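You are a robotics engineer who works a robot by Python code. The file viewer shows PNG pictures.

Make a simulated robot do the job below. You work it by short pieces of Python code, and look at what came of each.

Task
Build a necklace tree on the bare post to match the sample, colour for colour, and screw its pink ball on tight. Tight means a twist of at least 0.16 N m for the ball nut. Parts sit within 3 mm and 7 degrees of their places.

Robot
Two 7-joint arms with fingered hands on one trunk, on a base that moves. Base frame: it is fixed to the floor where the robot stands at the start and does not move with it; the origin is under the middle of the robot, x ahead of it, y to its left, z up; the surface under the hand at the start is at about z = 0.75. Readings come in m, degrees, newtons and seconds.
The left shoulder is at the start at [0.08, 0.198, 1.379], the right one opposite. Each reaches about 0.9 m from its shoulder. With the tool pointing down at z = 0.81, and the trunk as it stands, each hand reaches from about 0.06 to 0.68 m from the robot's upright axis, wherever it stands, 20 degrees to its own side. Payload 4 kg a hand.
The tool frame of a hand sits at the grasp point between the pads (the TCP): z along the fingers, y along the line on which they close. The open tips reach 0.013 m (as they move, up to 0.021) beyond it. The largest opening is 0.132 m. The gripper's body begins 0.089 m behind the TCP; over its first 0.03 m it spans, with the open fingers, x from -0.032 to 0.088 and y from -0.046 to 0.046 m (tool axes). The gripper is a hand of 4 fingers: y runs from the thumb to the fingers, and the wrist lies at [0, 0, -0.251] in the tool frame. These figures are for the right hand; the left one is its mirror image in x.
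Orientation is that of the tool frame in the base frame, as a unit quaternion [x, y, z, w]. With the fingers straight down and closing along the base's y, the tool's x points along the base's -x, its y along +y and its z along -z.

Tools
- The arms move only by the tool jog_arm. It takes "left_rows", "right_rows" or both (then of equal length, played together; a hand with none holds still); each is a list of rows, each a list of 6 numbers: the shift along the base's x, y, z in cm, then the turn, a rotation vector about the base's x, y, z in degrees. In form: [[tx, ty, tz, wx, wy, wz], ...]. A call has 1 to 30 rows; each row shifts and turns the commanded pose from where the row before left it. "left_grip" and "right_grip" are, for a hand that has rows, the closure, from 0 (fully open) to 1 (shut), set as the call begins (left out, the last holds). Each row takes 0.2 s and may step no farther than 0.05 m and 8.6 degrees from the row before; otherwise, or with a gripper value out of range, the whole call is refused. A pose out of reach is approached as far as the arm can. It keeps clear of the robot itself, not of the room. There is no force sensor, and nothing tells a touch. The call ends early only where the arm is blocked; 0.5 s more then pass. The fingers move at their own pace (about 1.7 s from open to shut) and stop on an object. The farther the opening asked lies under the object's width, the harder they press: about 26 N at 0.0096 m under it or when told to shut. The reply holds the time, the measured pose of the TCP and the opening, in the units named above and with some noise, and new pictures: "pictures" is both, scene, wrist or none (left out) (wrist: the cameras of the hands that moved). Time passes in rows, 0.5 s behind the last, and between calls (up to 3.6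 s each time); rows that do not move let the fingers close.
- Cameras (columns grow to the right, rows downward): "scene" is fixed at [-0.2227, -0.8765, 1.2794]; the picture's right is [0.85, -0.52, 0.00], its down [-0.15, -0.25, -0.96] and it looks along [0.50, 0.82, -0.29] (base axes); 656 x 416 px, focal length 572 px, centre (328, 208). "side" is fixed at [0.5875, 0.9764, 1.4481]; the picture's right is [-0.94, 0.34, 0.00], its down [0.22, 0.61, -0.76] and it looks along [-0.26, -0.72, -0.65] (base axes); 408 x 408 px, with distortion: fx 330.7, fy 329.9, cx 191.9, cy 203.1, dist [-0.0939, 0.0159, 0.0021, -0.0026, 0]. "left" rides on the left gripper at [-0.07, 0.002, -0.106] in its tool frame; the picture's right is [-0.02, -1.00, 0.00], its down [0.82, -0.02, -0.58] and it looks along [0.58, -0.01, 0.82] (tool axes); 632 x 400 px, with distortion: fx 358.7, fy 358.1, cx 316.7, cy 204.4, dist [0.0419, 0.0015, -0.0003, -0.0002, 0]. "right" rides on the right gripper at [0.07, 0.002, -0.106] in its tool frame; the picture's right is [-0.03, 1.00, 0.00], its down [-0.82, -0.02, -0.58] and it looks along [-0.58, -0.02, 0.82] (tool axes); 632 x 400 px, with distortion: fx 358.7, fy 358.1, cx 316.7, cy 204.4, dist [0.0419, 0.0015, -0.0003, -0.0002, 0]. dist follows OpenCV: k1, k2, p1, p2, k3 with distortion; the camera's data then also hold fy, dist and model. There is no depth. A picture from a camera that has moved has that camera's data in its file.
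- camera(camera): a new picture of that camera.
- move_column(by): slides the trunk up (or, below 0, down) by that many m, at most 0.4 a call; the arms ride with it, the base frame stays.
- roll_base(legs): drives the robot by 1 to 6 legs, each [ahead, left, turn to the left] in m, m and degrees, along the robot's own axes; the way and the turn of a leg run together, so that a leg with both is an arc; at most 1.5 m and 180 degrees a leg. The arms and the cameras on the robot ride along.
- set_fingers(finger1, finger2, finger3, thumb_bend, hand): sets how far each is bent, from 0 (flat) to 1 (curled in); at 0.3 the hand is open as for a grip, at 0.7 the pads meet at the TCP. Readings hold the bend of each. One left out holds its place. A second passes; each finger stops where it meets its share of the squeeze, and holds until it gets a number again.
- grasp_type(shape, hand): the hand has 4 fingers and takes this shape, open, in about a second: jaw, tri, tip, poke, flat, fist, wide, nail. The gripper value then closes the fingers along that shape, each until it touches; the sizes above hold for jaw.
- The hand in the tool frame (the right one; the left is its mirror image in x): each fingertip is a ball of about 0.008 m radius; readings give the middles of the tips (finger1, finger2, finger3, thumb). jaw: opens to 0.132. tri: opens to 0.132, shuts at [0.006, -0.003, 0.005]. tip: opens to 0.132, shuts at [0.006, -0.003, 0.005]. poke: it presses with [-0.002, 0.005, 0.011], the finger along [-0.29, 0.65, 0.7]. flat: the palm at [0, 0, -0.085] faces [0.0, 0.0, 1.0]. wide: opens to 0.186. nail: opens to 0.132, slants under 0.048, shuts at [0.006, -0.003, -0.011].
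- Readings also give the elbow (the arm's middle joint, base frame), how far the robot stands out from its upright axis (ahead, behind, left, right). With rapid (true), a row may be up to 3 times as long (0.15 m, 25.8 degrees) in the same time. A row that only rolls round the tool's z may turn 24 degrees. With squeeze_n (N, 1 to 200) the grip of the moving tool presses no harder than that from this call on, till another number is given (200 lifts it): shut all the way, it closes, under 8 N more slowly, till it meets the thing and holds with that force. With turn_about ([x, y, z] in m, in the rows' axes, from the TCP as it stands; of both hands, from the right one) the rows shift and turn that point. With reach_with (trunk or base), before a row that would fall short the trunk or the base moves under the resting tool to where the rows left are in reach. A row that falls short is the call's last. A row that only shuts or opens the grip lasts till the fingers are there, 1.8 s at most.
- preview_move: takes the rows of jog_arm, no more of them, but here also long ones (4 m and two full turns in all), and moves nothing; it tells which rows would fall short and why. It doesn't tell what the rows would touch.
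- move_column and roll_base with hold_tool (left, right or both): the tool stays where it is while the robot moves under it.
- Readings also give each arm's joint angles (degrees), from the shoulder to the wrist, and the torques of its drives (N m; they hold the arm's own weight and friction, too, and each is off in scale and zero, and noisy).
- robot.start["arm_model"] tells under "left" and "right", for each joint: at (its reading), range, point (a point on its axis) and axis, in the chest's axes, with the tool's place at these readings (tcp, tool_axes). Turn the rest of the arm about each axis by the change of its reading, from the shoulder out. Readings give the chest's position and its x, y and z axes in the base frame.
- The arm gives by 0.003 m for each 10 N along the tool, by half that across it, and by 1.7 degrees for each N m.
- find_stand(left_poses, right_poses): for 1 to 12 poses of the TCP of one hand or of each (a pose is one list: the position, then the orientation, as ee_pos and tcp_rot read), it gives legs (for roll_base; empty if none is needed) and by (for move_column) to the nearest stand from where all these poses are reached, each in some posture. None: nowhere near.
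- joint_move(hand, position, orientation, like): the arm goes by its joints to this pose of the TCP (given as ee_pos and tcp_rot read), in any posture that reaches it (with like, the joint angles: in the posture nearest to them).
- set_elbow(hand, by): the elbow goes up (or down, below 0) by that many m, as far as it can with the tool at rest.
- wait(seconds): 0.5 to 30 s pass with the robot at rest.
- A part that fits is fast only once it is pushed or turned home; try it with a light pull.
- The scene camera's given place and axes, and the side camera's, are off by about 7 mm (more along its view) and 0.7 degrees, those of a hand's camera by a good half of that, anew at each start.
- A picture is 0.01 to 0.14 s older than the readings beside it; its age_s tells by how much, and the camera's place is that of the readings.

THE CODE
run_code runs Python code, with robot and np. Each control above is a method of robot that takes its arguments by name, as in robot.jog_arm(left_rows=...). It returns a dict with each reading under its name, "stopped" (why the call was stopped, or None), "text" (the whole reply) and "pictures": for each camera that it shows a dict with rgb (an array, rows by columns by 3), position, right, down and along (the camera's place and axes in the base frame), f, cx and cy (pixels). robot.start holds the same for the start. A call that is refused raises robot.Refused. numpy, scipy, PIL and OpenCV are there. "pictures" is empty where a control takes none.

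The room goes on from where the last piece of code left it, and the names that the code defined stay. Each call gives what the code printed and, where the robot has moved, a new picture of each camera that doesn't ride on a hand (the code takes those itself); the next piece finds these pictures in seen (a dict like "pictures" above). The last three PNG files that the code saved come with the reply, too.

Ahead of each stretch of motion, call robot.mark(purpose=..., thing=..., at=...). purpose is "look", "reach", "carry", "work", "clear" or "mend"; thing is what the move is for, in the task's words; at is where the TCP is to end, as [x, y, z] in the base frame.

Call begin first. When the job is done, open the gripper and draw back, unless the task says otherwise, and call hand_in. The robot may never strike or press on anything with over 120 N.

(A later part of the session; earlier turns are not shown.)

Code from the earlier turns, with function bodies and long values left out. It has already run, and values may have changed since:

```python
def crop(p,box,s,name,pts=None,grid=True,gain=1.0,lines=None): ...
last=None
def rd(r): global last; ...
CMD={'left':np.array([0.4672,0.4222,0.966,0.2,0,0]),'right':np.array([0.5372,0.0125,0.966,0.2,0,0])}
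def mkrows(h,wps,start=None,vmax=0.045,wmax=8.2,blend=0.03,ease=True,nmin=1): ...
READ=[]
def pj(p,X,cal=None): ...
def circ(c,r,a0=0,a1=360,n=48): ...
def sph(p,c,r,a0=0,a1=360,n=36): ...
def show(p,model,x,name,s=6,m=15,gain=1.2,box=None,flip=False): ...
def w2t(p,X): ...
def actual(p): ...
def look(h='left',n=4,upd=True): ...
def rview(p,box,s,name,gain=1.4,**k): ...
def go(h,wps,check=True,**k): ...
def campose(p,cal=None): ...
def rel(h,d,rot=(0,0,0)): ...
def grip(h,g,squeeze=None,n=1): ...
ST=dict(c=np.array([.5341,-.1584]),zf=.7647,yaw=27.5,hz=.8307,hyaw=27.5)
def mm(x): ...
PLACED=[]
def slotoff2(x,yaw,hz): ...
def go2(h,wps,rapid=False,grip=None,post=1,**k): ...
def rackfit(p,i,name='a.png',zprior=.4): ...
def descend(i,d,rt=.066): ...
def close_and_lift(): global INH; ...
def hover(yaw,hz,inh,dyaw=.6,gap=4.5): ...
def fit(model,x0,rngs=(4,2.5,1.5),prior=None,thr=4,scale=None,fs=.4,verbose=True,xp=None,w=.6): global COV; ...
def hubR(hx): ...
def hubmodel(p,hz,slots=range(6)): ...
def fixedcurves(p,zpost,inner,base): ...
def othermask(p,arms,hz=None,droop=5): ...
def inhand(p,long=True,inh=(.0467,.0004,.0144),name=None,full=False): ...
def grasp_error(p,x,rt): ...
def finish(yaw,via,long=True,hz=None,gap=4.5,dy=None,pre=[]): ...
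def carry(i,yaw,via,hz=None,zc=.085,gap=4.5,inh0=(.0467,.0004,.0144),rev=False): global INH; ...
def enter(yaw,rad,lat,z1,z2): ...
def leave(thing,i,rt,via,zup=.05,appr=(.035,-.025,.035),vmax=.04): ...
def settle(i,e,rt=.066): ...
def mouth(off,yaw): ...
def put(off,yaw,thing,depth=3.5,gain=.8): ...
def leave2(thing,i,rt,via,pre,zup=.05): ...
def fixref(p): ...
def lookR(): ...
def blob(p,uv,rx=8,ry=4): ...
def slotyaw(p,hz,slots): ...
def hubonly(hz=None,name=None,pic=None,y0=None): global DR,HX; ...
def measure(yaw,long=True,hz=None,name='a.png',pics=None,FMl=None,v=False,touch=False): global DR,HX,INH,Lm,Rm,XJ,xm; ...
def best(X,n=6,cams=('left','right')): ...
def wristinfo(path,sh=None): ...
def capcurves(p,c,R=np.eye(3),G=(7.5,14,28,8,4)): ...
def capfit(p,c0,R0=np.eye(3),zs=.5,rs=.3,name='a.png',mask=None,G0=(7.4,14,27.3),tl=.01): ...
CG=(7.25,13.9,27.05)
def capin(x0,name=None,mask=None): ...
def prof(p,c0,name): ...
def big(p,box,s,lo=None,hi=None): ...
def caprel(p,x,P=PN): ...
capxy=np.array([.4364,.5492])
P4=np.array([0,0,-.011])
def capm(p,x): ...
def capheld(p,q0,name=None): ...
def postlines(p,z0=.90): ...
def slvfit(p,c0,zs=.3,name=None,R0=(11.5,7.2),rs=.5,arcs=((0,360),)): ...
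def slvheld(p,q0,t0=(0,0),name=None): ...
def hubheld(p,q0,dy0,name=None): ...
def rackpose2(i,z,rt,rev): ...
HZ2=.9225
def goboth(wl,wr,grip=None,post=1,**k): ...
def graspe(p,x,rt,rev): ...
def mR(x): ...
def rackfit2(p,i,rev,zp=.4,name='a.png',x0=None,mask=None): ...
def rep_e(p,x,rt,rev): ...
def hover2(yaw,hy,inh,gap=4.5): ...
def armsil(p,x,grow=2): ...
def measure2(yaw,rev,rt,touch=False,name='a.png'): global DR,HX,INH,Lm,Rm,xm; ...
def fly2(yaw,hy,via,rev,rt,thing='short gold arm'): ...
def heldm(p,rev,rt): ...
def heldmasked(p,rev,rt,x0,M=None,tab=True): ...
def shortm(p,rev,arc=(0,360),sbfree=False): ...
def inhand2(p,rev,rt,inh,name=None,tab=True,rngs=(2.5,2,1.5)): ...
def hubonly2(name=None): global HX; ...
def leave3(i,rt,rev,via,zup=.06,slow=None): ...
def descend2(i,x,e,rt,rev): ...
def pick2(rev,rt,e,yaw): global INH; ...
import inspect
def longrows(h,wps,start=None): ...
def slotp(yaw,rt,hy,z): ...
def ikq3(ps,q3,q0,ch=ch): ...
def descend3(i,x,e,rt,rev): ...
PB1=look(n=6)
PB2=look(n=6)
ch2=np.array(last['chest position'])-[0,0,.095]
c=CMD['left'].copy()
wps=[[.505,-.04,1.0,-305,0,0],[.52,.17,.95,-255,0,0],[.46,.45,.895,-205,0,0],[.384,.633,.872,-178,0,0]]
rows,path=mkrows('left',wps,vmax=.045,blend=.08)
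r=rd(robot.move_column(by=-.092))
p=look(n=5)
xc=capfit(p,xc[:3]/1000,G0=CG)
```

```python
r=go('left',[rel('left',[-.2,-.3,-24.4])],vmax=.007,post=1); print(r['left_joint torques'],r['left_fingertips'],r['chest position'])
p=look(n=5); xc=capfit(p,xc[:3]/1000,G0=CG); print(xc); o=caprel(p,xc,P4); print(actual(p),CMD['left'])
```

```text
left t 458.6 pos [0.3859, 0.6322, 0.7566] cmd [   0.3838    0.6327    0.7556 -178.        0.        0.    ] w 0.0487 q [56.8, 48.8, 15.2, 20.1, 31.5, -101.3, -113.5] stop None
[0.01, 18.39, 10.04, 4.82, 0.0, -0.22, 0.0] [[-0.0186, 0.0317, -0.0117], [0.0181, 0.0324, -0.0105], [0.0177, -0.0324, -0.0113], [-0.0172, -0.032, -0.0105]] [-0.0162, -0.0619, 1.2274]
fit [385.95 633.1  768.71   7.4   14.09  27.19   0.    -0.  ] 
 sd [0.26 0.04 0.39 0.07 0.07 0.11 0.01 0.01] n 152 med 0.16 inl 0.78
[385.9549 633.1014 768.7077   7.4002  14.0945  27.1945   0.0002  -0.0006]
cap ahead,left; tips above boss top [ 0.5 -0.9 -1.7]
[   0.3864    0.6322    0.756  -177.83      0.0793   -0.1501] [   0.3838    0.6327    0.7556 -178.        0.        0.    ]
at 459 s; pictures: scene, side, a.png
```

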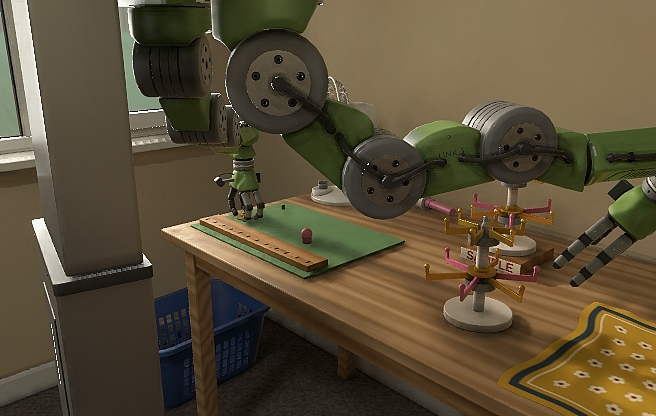

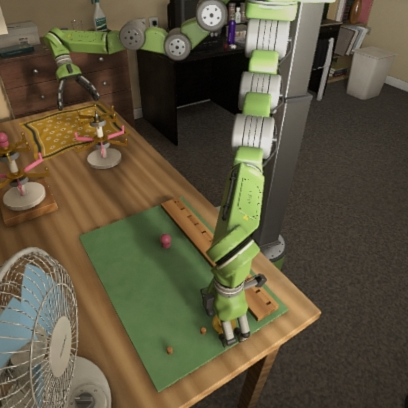

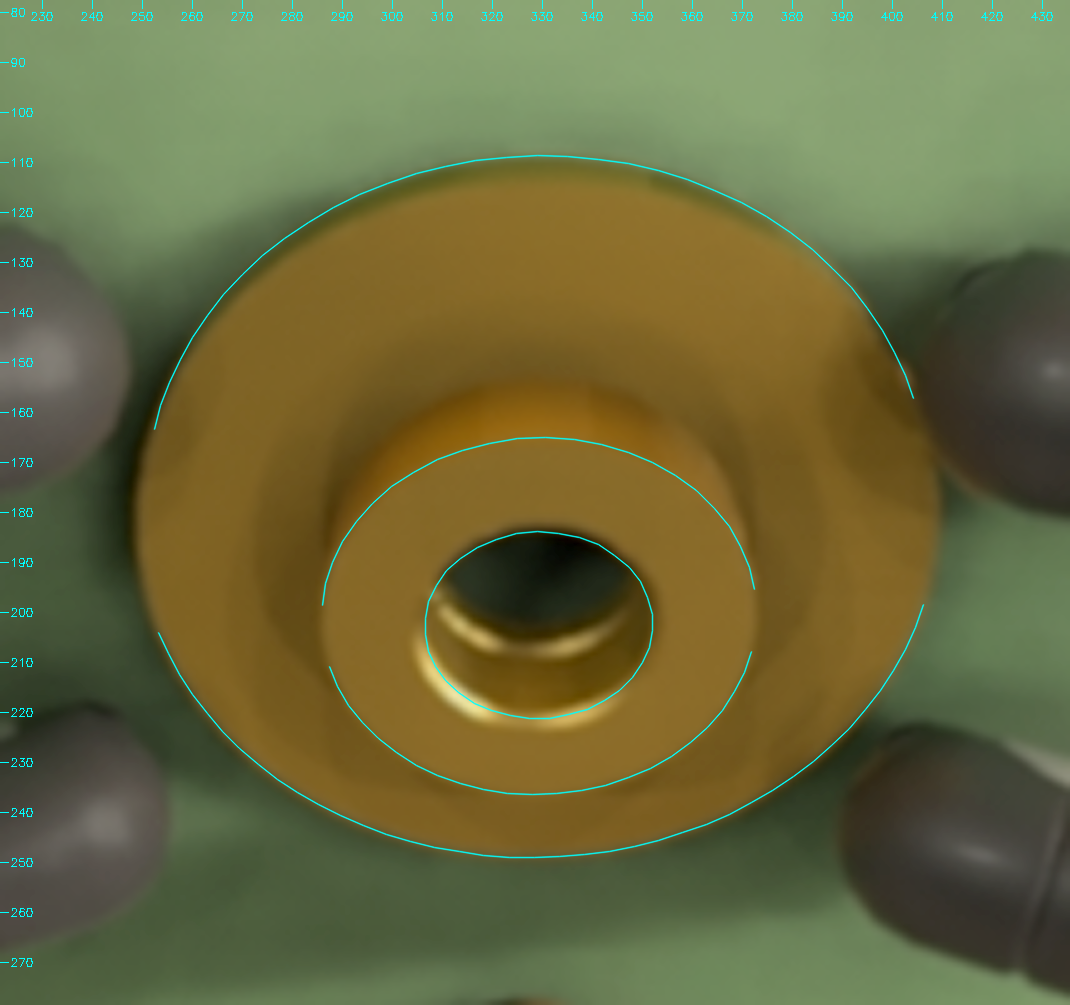

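```python
r=go('left',[rel('left',[0,.2,-1.5])],vmax=.002,post=0); print(r['left_joint torques'])
r=grip('left',1.0,squeeze=12); print(r['left_joint torques'])
robot.mark(purpose="carry",thing="gold cap onto the post",at=[.534,-.158,.934])
r=go('left',[rel('left',[0,0,21])],vmax=.007,post=0)
p=look(n=3); qc,xq=capheld(p,np.array([.0007,.0003,-.0126]),'a.png'); print(r['left_fingertips'])
```

```text
left t 459.2 pos [0.3861, 0.6326, 0.7565] cmd [   0.3838    0.6329    0.7541 -178.        0.        0.    ] w 0.0487 q [56.8, 49.5, 14.3, 19.9, 31.3, -100.8, -113.7] stop None
[-0.24, 17.28, 9.14, 4.46, 0.27, 0.13, 0.0]
grip 0.0373 nail [[-0.0178, 0.0272, -0.0106], [0.0187, 0.0251, -0.0113], [0.0181, -0.0263, -0.011], [-0.0178, -0.0277, -0.0109]] None
[-0.05, 17.59, 8.81, 4.18, -0.14, -0.09, -0.01]
left t 461.6 pos [0.3867, 0.6321, 0.7731] cmd [   0.3838    0.6329    0.7751 -178.        0.        0.    ] w 0.0372 q [56.8, 46.4, 20.1, 20.6, 33.5, -105.4, -111.5] stop None
fit [385.84 631.84 788.42   0.14  -0.58] 
 sd [0.1  0.05 0.17 0.24 0.2 ] n 97 med 0.36 inl 0.66
cap in tool [ -0.6   0.6 -14.1] tilt [ 0.1 -0.6]
[[-0.0178, 0.0272, -0.0106], [0.0187, 0.0251, -0.0113], [0.0181, -0.0263, -0.011], [-0.0189, -0.0281, -0.0109]]
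at 462 s; pictures: scene, side, a.png
```

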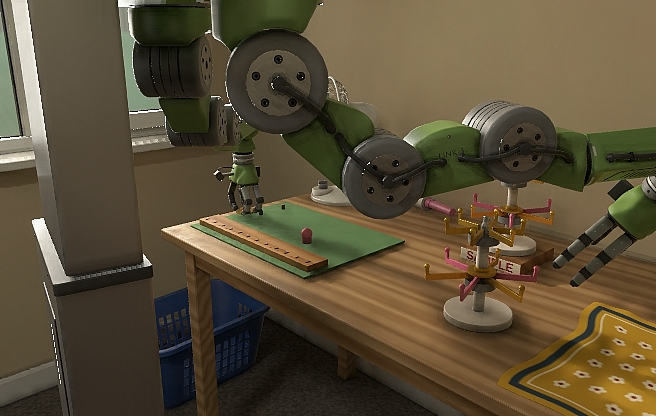

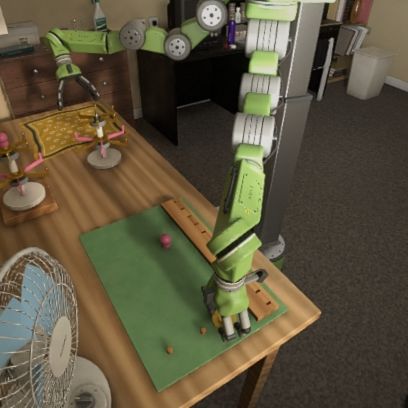

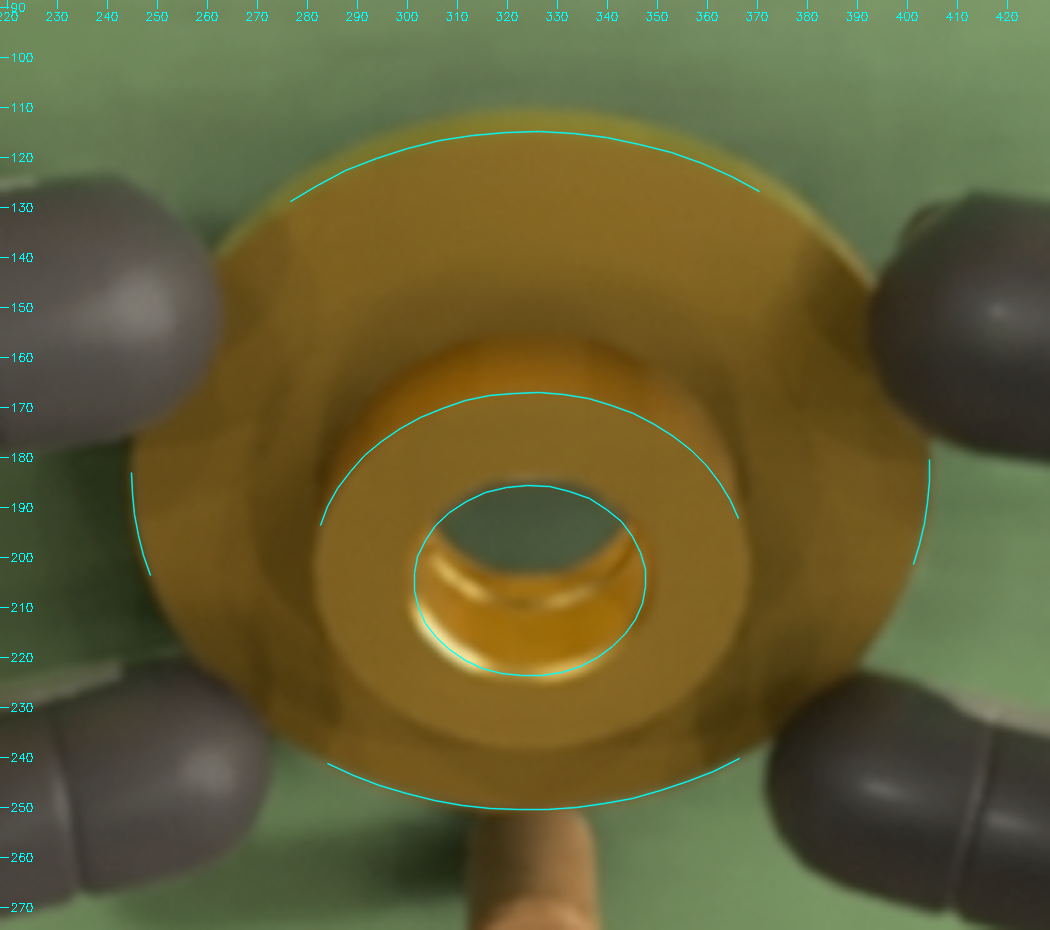

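```python
r=rd(robot.move_column(by=.092)); print(r['left_ee_pos'],r['right_ee_pos'],r['chest position'],r['time_s'],r['left_gripper_width'])
CMD['left'][2]+=.092; CMD['right'][2]+=.092
p=look(n=2); q_,_=capheld(p,qc)
assert np.linalg.norm(q_-qc)<.003
cx,cy=ST['c']+[-.0008,-.0015]
wps=[[.455,.46,.895,-179,0,0],[.522,.16,.96,-181,0,0],[.533,-.07,.992,-183,0,0],[cx,cy,.985,-183,0,0],[cx,cy,.975,-183,0,0]]
r=go('left',wps,vmax=.04,blend=.06)
r=go('left',[[cx,cy,.963,-183,0,0]],vmax=.006,post=1)
p=look(n=3); qc2,xq=capheld(p,qc); pR=lookR()
print('cap centre - post',(xq[:2]-ST['c']*1000).round(1),xq[2])
crop(p,(230,60,420,270),5,'a.png',lines=postlines(p),gain=1.2)
uv_=pj(pR,np.array([[*ST['c'],.955]]))[0]; print(uv_)
Cs=[pj(pR,circ(xq[:3]/1000-[0,0,.012],.027)),pj(pR,circ(xq[:3]/1000,.014))]
_=rview(pR,(int(uv_[0])-80,int(uv_[1])-60,int(uv_[0])+80,int(uv_[1])+70),7,'b.png',lines=postlines(pR,.934)+Cs)
```

```text
[0.3873, 0.6336, 0.8648] [0.5841, -0.3385, 1.0169] [-0.0146, -0.06, 1.3181] 463.3 0.0372
fit [384.9  632.95 879.6   -0.06  -1.31] 
 sd [0.14 0.06 0.21 0.24 0.19] n 74 med 0.27 inl 0.62
cap in tool [ -0.8   0.5 -13.8] tilt [-0.1 -1.3]
left t 469.0 pos [0.5352, -0.1609, 0.974] cmd [   0.5333   -0.1599    0.975  -183.        0.        0.    ] w 0.0366 q [-32.0, 28.9, 61.4, 10.2, 43.8, -124.7, -17.0] stop None
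left t 470.2 pos [0.5355, -0.1614, 0.9615] cmd [   0.5333   -0.1599    0.963  -183.        0.        0.    ] w 0.0366 q [-31.9, 28.4, 59.6, 11.4, 42.9, -123.1, -17.9] stop None
fit [ 536.83 -160.73  974.7    -0.18   -1.24] 
 sd [0.13 0.05 0.24 0.27 0.22] n 91 med 0.32 inl 0.71
cap in tool [  0.4   0.4 -12.7] tilt [-0.2 -1.2]
cap centre - post [ 2.7 -2.3] 974.6966934387094
[324.3937 201.9451]
at 470 s; pictures: scene, side, a.png, b.png
```

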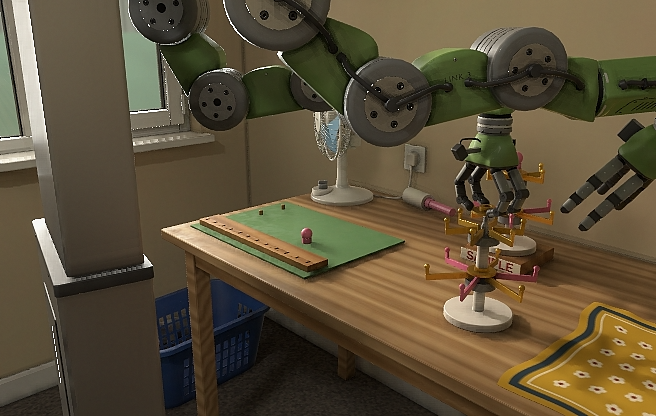

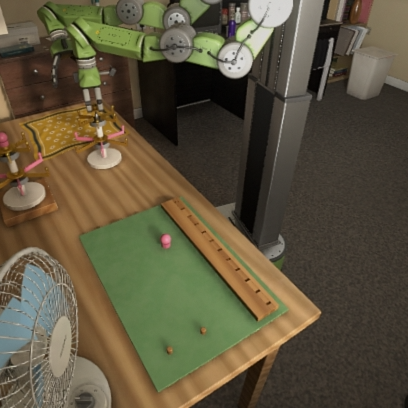

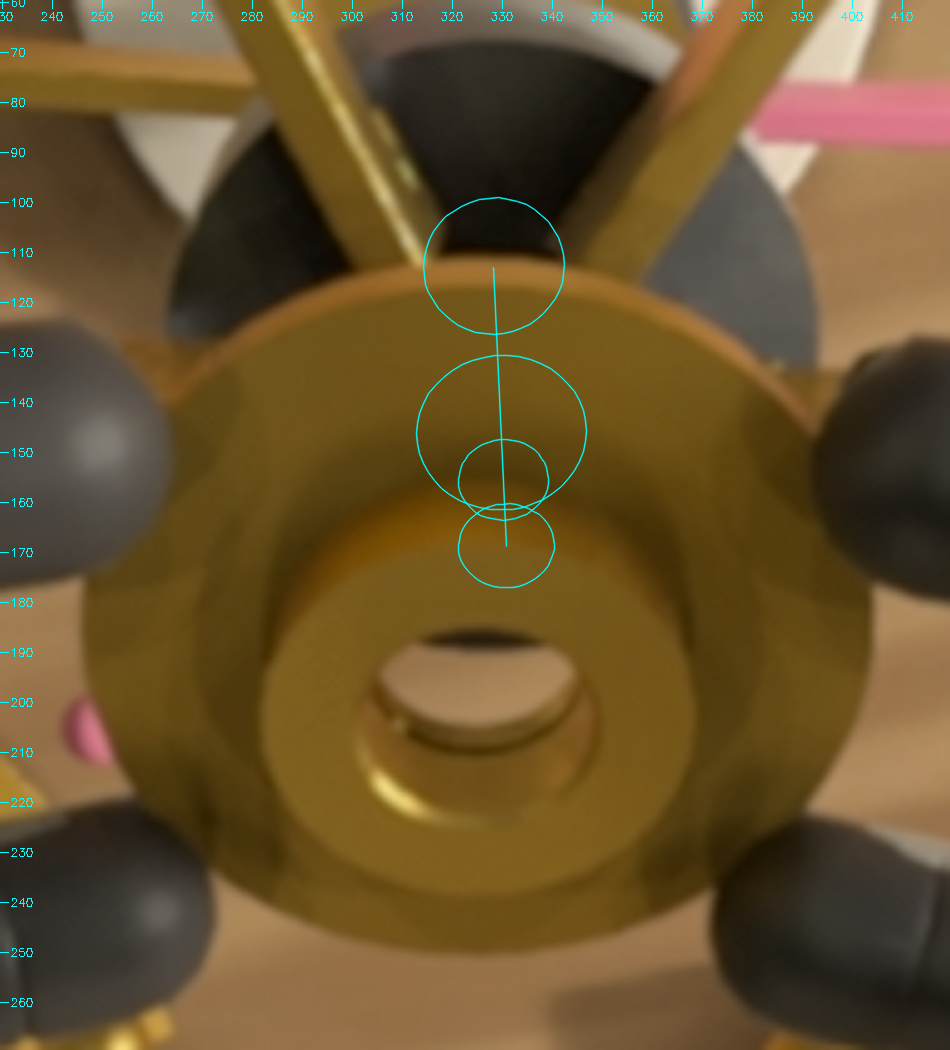

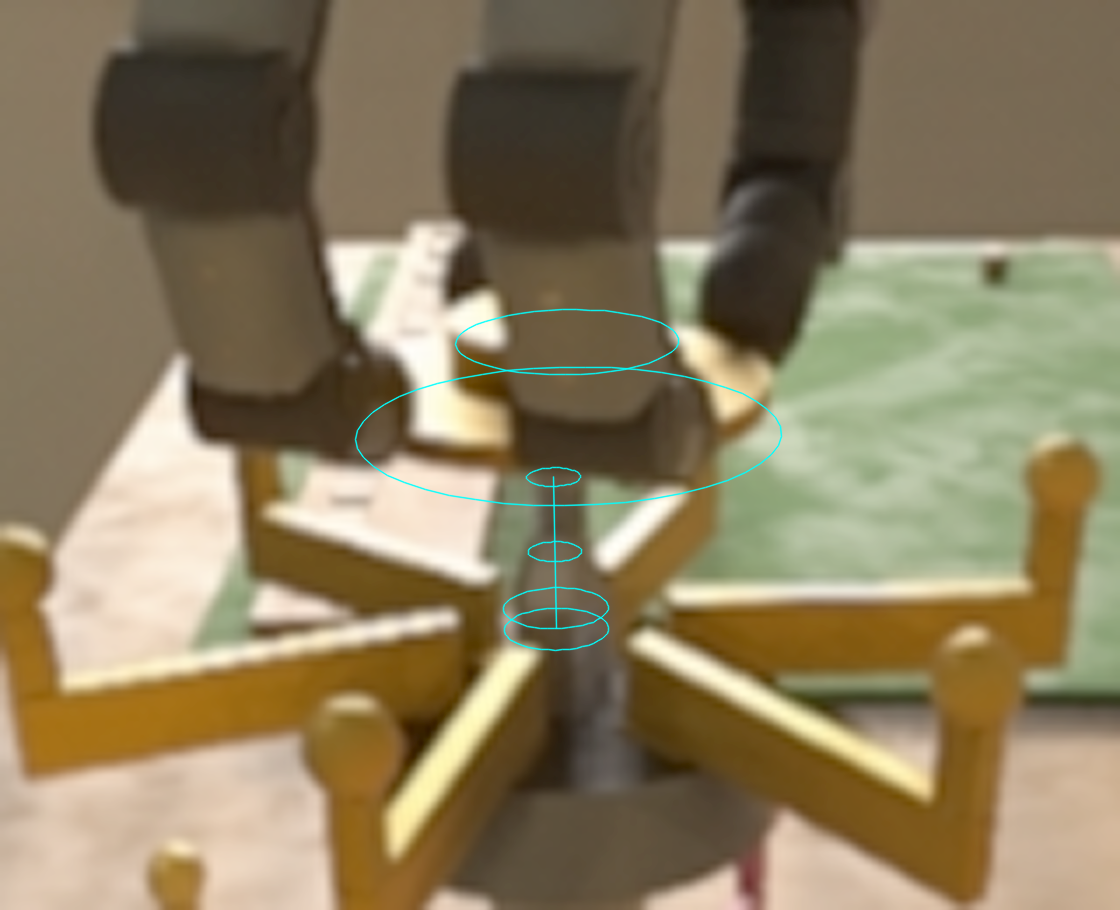

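```python
r=go('left',[rel('left',[-1.3,1.9,-6]),rel('left',[-1.3,1.9,-21])],vmax=.006,post=1,blend=.003); print(r['left_joint torques'])
def capcheck():
    global p,pR,qc2,xq
    p=look(n=3); qc2,xq=capheld(p,qc2); pR=lookR()
    print('cap centre - post',(xq[:2]-ST['c']*1000).round(1),xq[2])
    crop(p,(250,120,410,270),6,'a.png',lines=postlines(p),gain=1.2)
    Cs=[pj(pR,circ(xq[:3]/1000-[0,0,.012],.027)),pj(pR,circ(xq[:3]/1000,.014))]
    _=rview(pR,(int(uv_[0])-80,int(uv_[1])-60,int(uv_[0])+80,int(uv_[1])+70),7,'b.png',lines=postlines(pR,.934)+Cs)
capcheck()
```

```text
left t 472.1 pos [0.5344, -0.1589, 0.9409] cmd [   0.532   -0.158    0.942 -183.       0.       0.   ] w 0.0366 q [-31.8, 26.5, 56.5, 16.0, 42.4, -122.3, -18.5] stop None
[0.27, 17.51, 11.54, 5.88, 0.04, -0.07, -0.01]
fit [ 534.81 -158.39  954.47   -0.24   -0.72] 
 sd [0.12 0.05 0.23 0.26 0.21] n 98 med 0.39 inl 0.6
cap in tool [  0.2   0.3 -13.2] tilt [-0.2 -0.7]
cap centre - post [0.7 0. ] 954.4730850421751
at 472 s; pictures: scene, side, a.png, b.png
```

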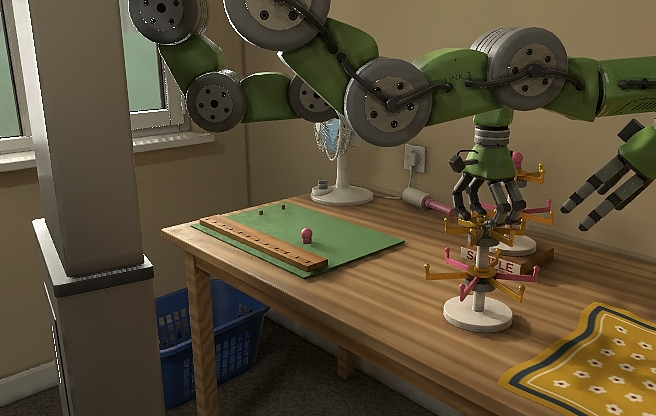

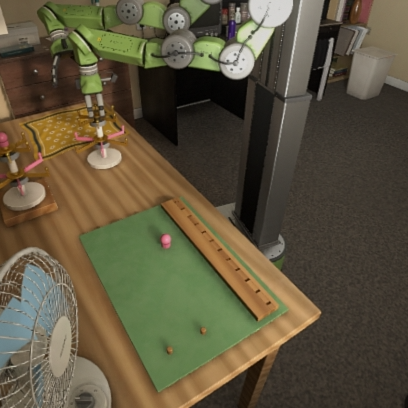

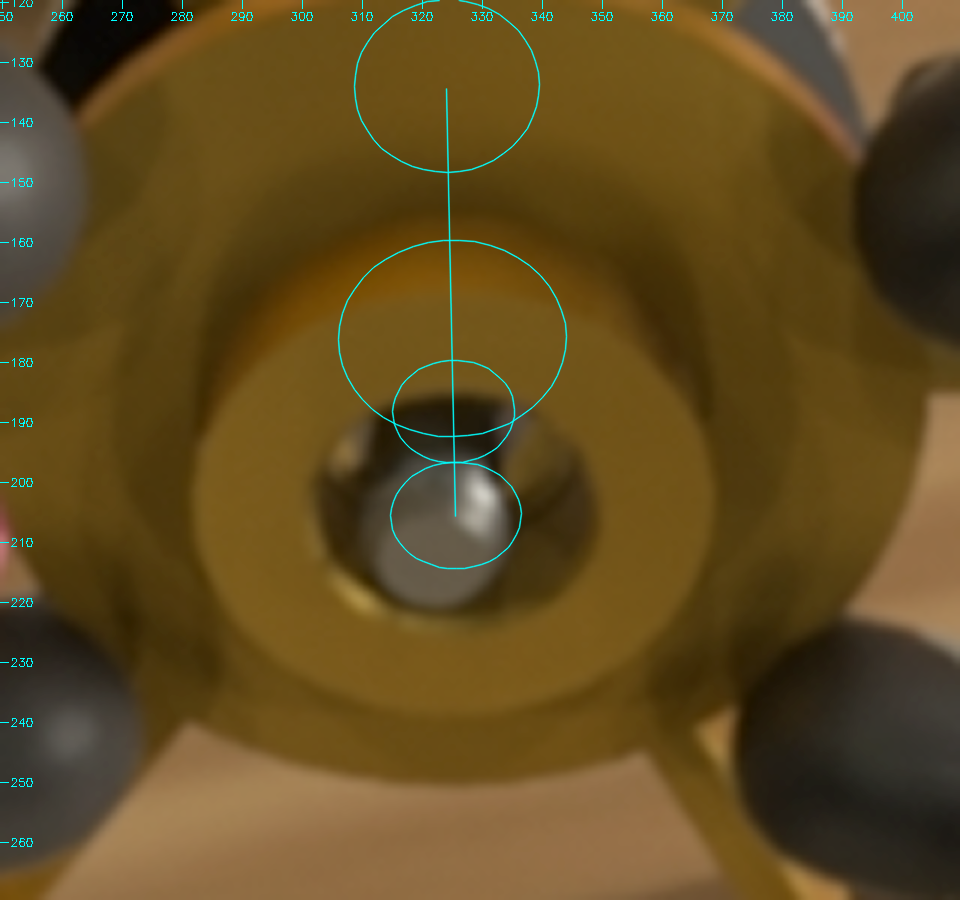

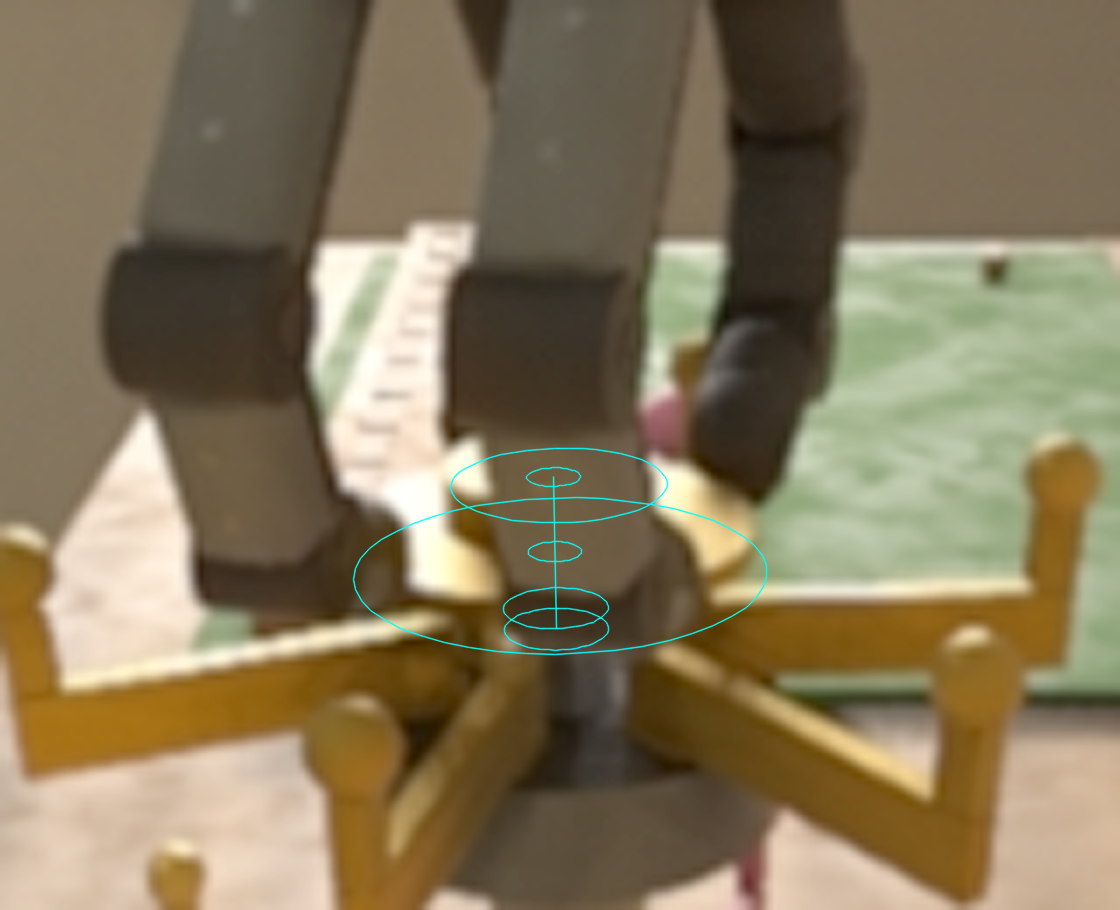

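```python
r=go('left',[rel('left',[1.2,-.8,-3]),rel('left',[1.2,-.8,-8])],vmax=.003,post=1,blend=.002); print(r['left_joint torques'],r['left_fingertips'])
capcheck()
```

```text
left t 473.2 pos [0.5354, -0.1581, 0.9334] cmd [   0.5332   -0.1588    0.934  -183.        0.        0.    ] w 0.0366 q [-31.8, 26.9, 54.9, 16.3, 41.5, -120.9, -19.4] stop None
[0.04, 16.97, 11.07, 5.82, 0.04, -0.01, -0.06] [[-0.0178, 0.0272, -0.0106], [0.0187, 0.0251, -0.0113], [0.0181, -0.0263, -0.011], [-0.0189, -0.0281, -0.0109]]
fit [ 535.32 -159.55  947.31   -0.1    -0.64] 
 sd [0.14 0.05 0.24 0.25 0.21] n 78 med 0.36 inl 0.74
cap in tool [  0.    0.4 -13.5] tilt [-0.1 -0.6]
cap centre - post [ 1.2 -1.1] 947.3145654108057
at 473 s; pictures: scene, side, a.png, b.png
```

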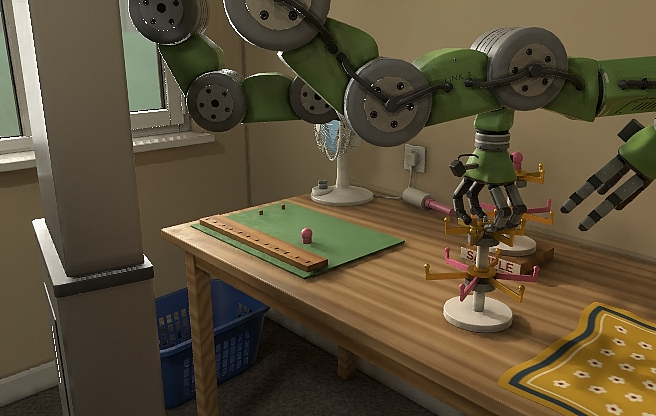

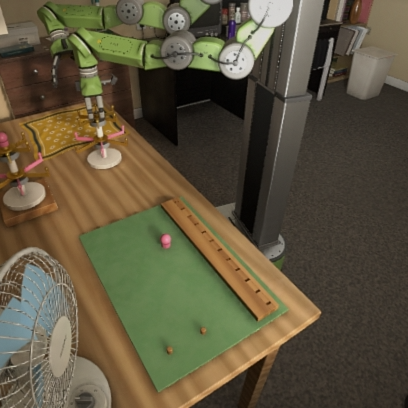

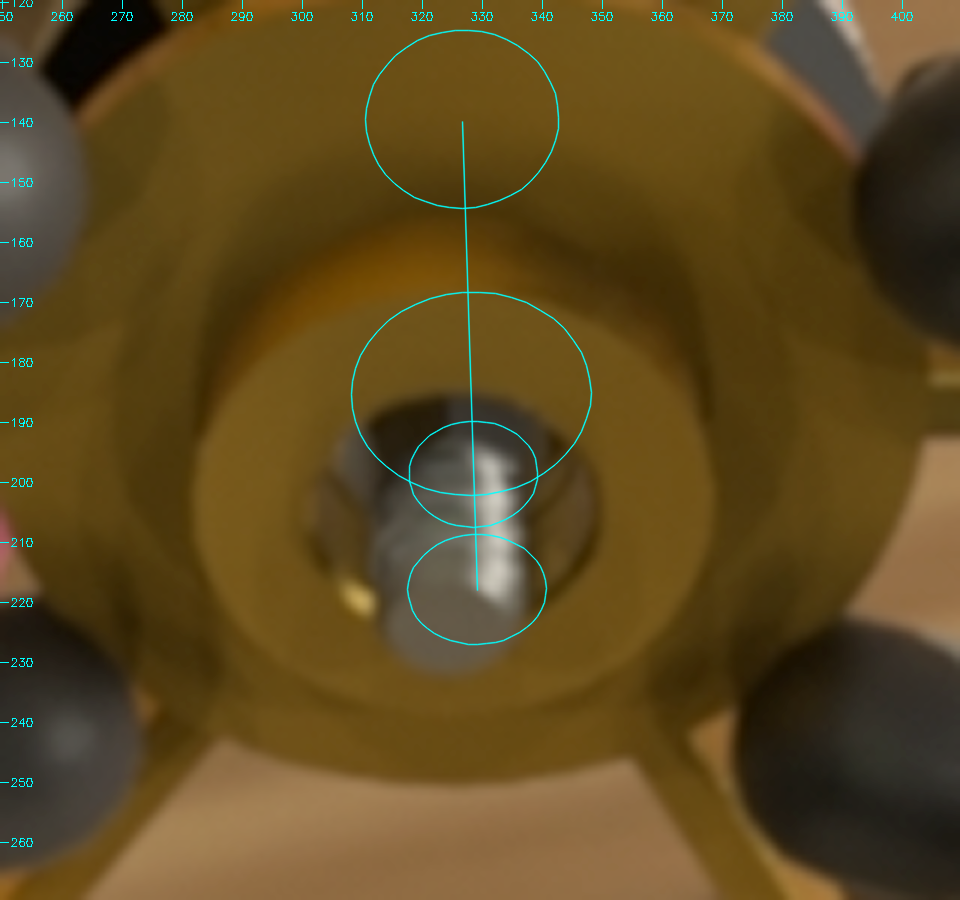

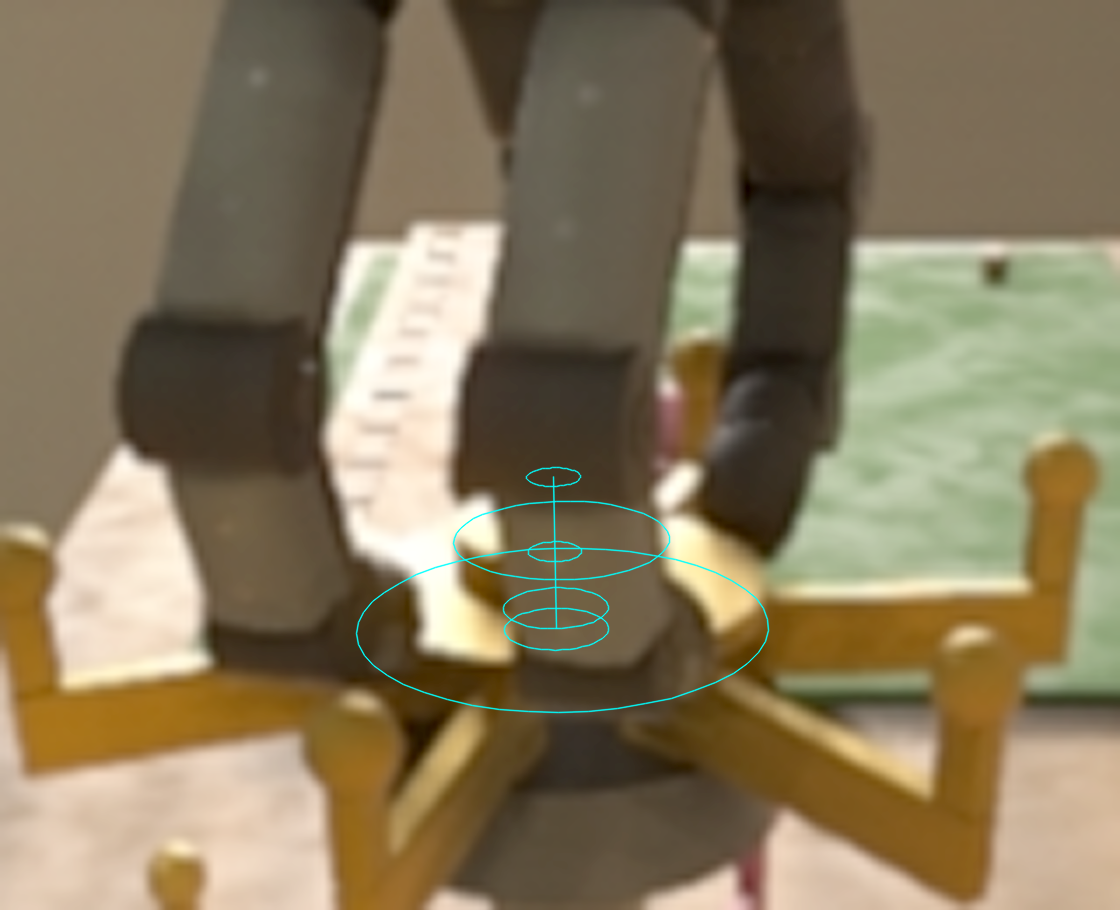

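```python
robot.mark(purpose="clear",thing="gold cap",at=[.533,-.159,.985])
r=grip('left',.635)
r=go('left',[rel('left',[0,0,48])],vmax=.016,post=1)
p=look(n=5); pR=lookR()
xq=capfit(p,[*ST['c'],.946],G0=CG,zs=1.5,tl=1.,name='a.png'); print(xq)
_=rview(pR,(int(uv_[0])-80,int(uv_[1])-60,int(uv_[0])+80,int(uv_[1])+70),7,'b.png')
```

```text
grip 0.0487 nail [[-0.0182, 0.0318, -0.0117], [0.0182, 0.0317, -0.0112], [0.0191, -0.0318, -0.0109], [-0.0191, -0.0332, -0.0098]] None
left t 476.0 pos [0.5348, -0.1601, 0.9798] cmd [   0.5332   -0.1588    0.982  -183.        0.        0.    ] w 0.0486 q [-32.0, 28.1, 59.5, 16.3, 47.2, -130.0, -13.6] stop None
fit [ 535.49 -160.4   947.54    7.63   14.1    27.07   -0.06    0.04] 
 sd [0.46 0.05 0.96 0.08 0.11 0.18 0.24 0.25] n 147 med 0.14 inl 0.85
[ 535.4945 -160.4001  947.5407    7.6266   14.1035   27.0706   -0.0623    0.0363]
at 476 s; pictures: scene, side, a.png, b.png
```

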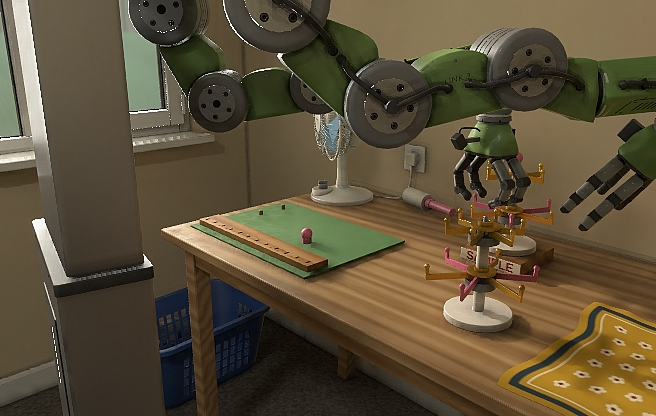

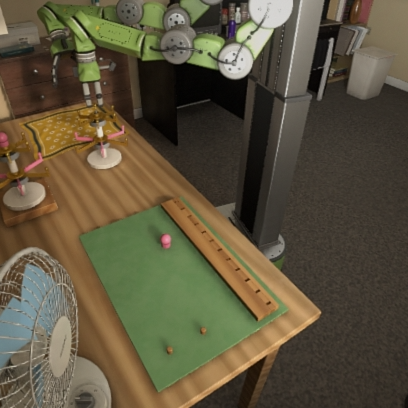

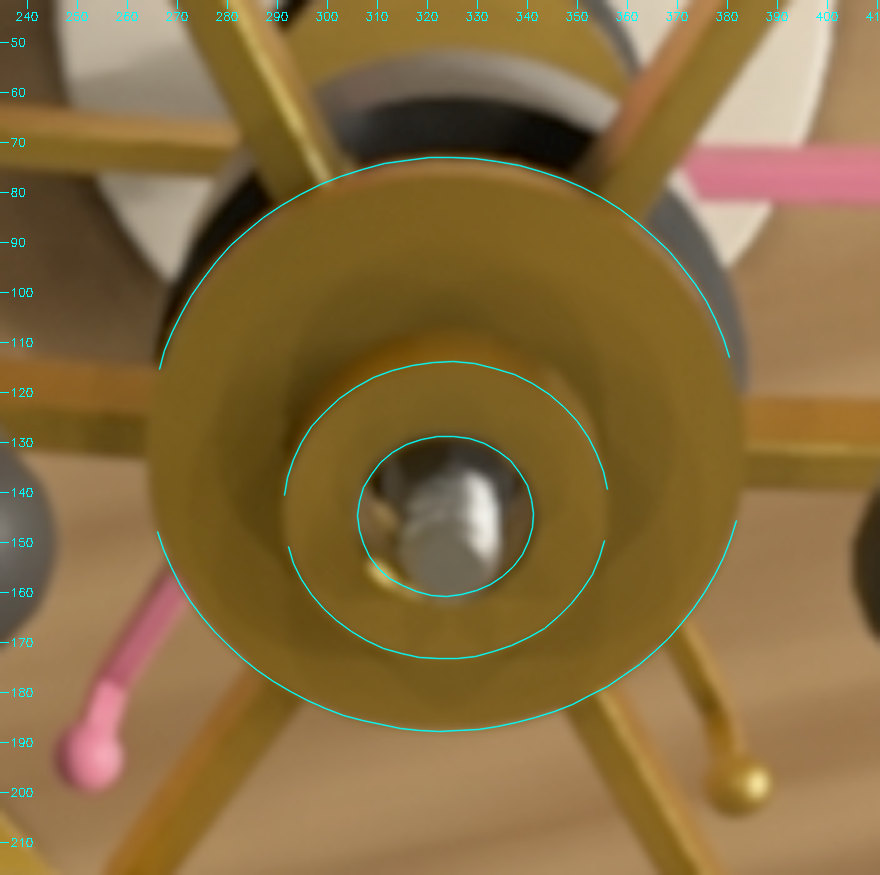

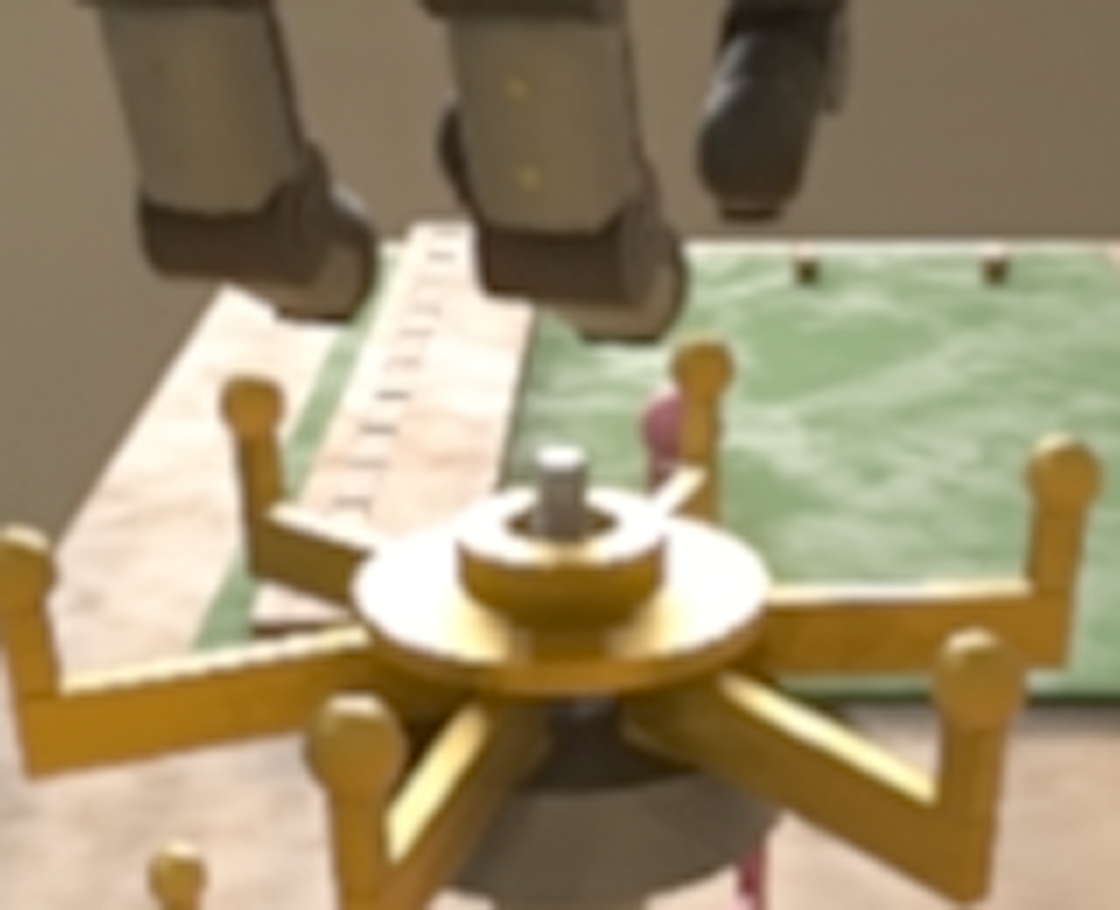

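```python
RCAP=pR; LCAP=p; XCAP=xq.copy()
def ballcurves(p,c,rb,rn,hb,R=np.eye(3)):
    """c ball centre (m); hb: centre above the neck's foot"""
    t=campose(p)[1]; d=R.T@(t-c); az=np.degrees(np.arctan2(d[1],d[0]))
    return [(p,sph(p,c,rb)),(p,circ([0,0,-hb],rn,az-75,az+75,20)@R.T+c)]
def mb(x): 
    c=x[:3]/1000
    return ballcurves(PB1,c,x[3]/1000,x[4]/1000,(x[2]-757.3)/1000)+ballcurves(PB2,c,x[3]/1000,x[4]/1000,(x[2]-757.3)/1000)[:1]
xb=fit(mb,np.array([438,355.5,780,14,11.]),rngs=(12,6,3,2),prior=[6,6,4,2,2],thr=3); print(xb)
show(PB1,mb,xb,'a.png',s=6,m=20); show(PB2,mb,xb,'b.png',s=6,m=20)
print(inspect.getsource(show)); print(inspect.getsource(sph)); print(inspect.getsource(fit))
```

```text
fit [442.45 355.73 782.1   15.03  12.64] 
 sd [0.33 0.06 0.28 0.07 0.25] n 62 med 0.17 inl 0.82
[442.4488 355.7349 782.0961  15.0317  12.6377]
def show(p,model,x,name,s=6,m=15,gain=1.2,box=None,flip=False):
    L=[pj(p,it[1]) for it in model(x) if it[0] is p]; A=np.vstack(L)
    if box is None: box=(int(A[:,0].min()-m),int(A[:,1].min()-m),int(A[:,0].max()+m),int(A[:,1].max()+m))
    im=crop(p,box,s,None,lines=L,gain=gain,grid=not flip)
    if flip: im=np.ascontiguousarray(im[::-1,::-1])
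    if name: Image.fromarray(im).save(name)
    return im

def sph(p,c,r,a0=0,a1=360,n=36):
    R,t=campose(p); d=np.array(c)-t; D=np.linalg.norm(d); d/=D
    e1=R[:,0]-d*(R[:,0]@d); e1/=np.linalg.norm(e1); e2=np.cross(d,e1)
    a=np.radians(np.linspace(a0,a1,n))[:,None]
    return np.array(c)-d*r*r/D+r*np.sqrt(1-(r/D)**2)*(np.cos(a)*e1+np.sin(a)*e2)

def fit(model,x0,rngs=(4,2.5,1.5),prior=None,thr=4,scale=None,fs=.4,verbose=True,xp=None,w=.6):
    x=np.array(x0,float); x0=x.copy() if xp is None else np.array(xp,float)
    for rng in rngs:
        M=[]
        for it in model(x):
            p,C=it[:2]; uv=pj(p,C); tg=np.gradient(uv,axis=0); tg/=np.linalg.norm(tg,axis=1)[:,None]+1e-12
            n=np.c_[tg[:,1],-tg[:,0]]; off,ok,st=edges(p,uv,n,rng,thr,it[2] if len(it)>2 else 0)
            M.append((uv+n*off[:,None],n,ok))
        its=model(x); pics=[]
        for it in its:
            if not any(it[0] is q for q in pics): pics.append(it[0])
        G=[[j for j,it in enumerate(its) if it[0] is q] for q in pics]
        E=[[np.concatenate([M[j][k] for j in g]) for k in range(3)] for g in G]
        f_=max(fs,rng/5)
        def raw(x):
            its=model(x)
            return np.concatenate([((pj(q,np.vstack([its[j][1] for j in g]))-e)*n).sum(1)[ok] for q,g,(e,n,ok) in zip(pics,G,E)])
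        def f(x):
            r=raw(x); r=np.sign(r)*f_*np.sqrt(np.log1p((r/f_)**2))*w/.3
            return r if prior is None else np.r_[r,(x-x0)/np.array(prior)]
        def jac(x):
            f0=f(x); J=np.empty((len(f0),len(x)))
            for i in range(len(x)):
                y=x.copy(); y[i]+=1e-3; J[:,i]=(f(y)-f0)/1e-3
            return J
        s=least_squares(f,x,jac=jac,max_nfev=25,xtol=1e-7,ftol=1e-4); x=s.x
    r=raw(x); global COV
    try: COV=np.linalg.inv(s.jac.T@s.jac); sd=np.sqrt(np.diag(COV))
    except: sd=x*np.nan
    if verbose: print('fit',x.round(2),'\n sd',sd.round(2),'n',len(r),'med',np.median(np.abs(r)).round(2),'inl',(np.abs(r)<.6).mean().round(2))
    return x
at 476 s; pictures: a.png, b.png
```

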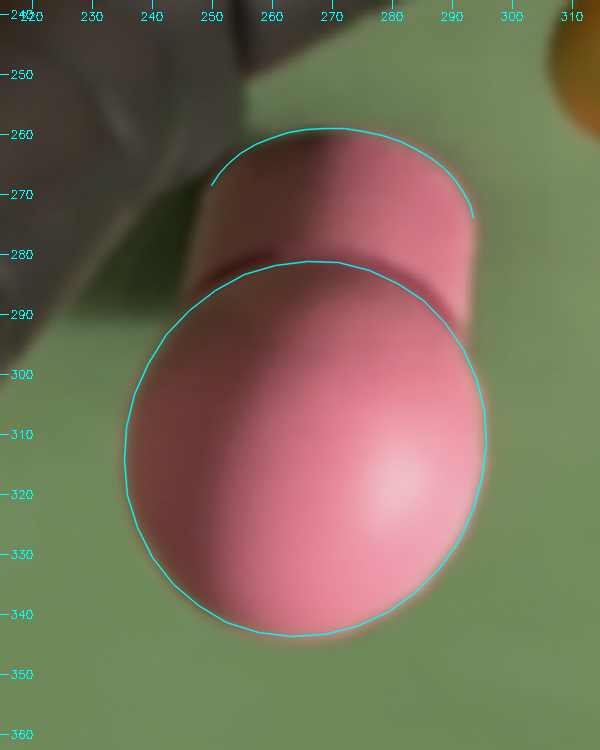

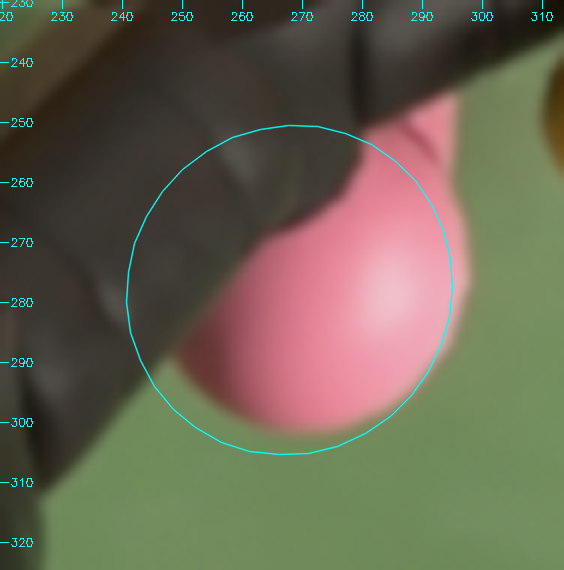

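```python
robot.mark(purpose="reach",thing="pink ball",at=[.4425,.3557,.787])
r=rd(robot.grasp_type(shape='jaw',hand='left'))
wps=[[.532,-.10,.992,-176,0,0],[.51,.10,.935,-135,0,0],[.46,.29,.855,-98,0,0],[.4415,.3557,.832,-90,0,0]]
rows,path=mkrows('left',wps,vmax=.042,blend=.06); print(len(rows),wristinfo(path)[::2].tolist())
r=go('left',wps,vmax=.042,blend=.06,grip=.79,post=1)
p=look(n=5)
def mb2(x): 
    c=x[:3]/1000
    return ballcurves(p,c,x[3]/1000,x[4]/1000,(x[2]-757.3)/1000)
xb2=fit(mb2,xb,rngs=(10,5,3,2),prior=[5,5,1,.3,.5],thr=3); show(p,mb2,xb2,'a.png',s=5,m=70); print((w2t(p,xb2[:3]/1000)*1000).round(1))
```

```text
15 [[0.552, -31.684, 0.083, 0.558], [0.522, -26.311, 0.076, 0.528], [0.486, -18.677, 0.094, 0.495], [0.459, -10.098, 0.116, 0.474], [0.44, -0.88, 0.141, 0.462], [0.427, 8.66, 0.17, 0.459], [0.425, 18.502, 0.2, 0.47], [0.435, 28.299, 0.226, 0.491]]
left t 481.1 pos [0.4431, 0.3519, 0.8316] cmd [  0.4415   0.3557   0.832  -90.       0.       0.    ] w 0.0276 q [29.6, -11.7, 77.9, 24.8, 35.7, -110.6, 6.3] stop None
fit [439.48 357.49 781.5   14.88  12.67] 
 sd [0.07 0.26 0.57 0.08 0.21] n 47 med 0.21 inl 0.81
[ 3.5 -4.5 51.2]
at 481 s; pictures: scene, side, a.png
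```

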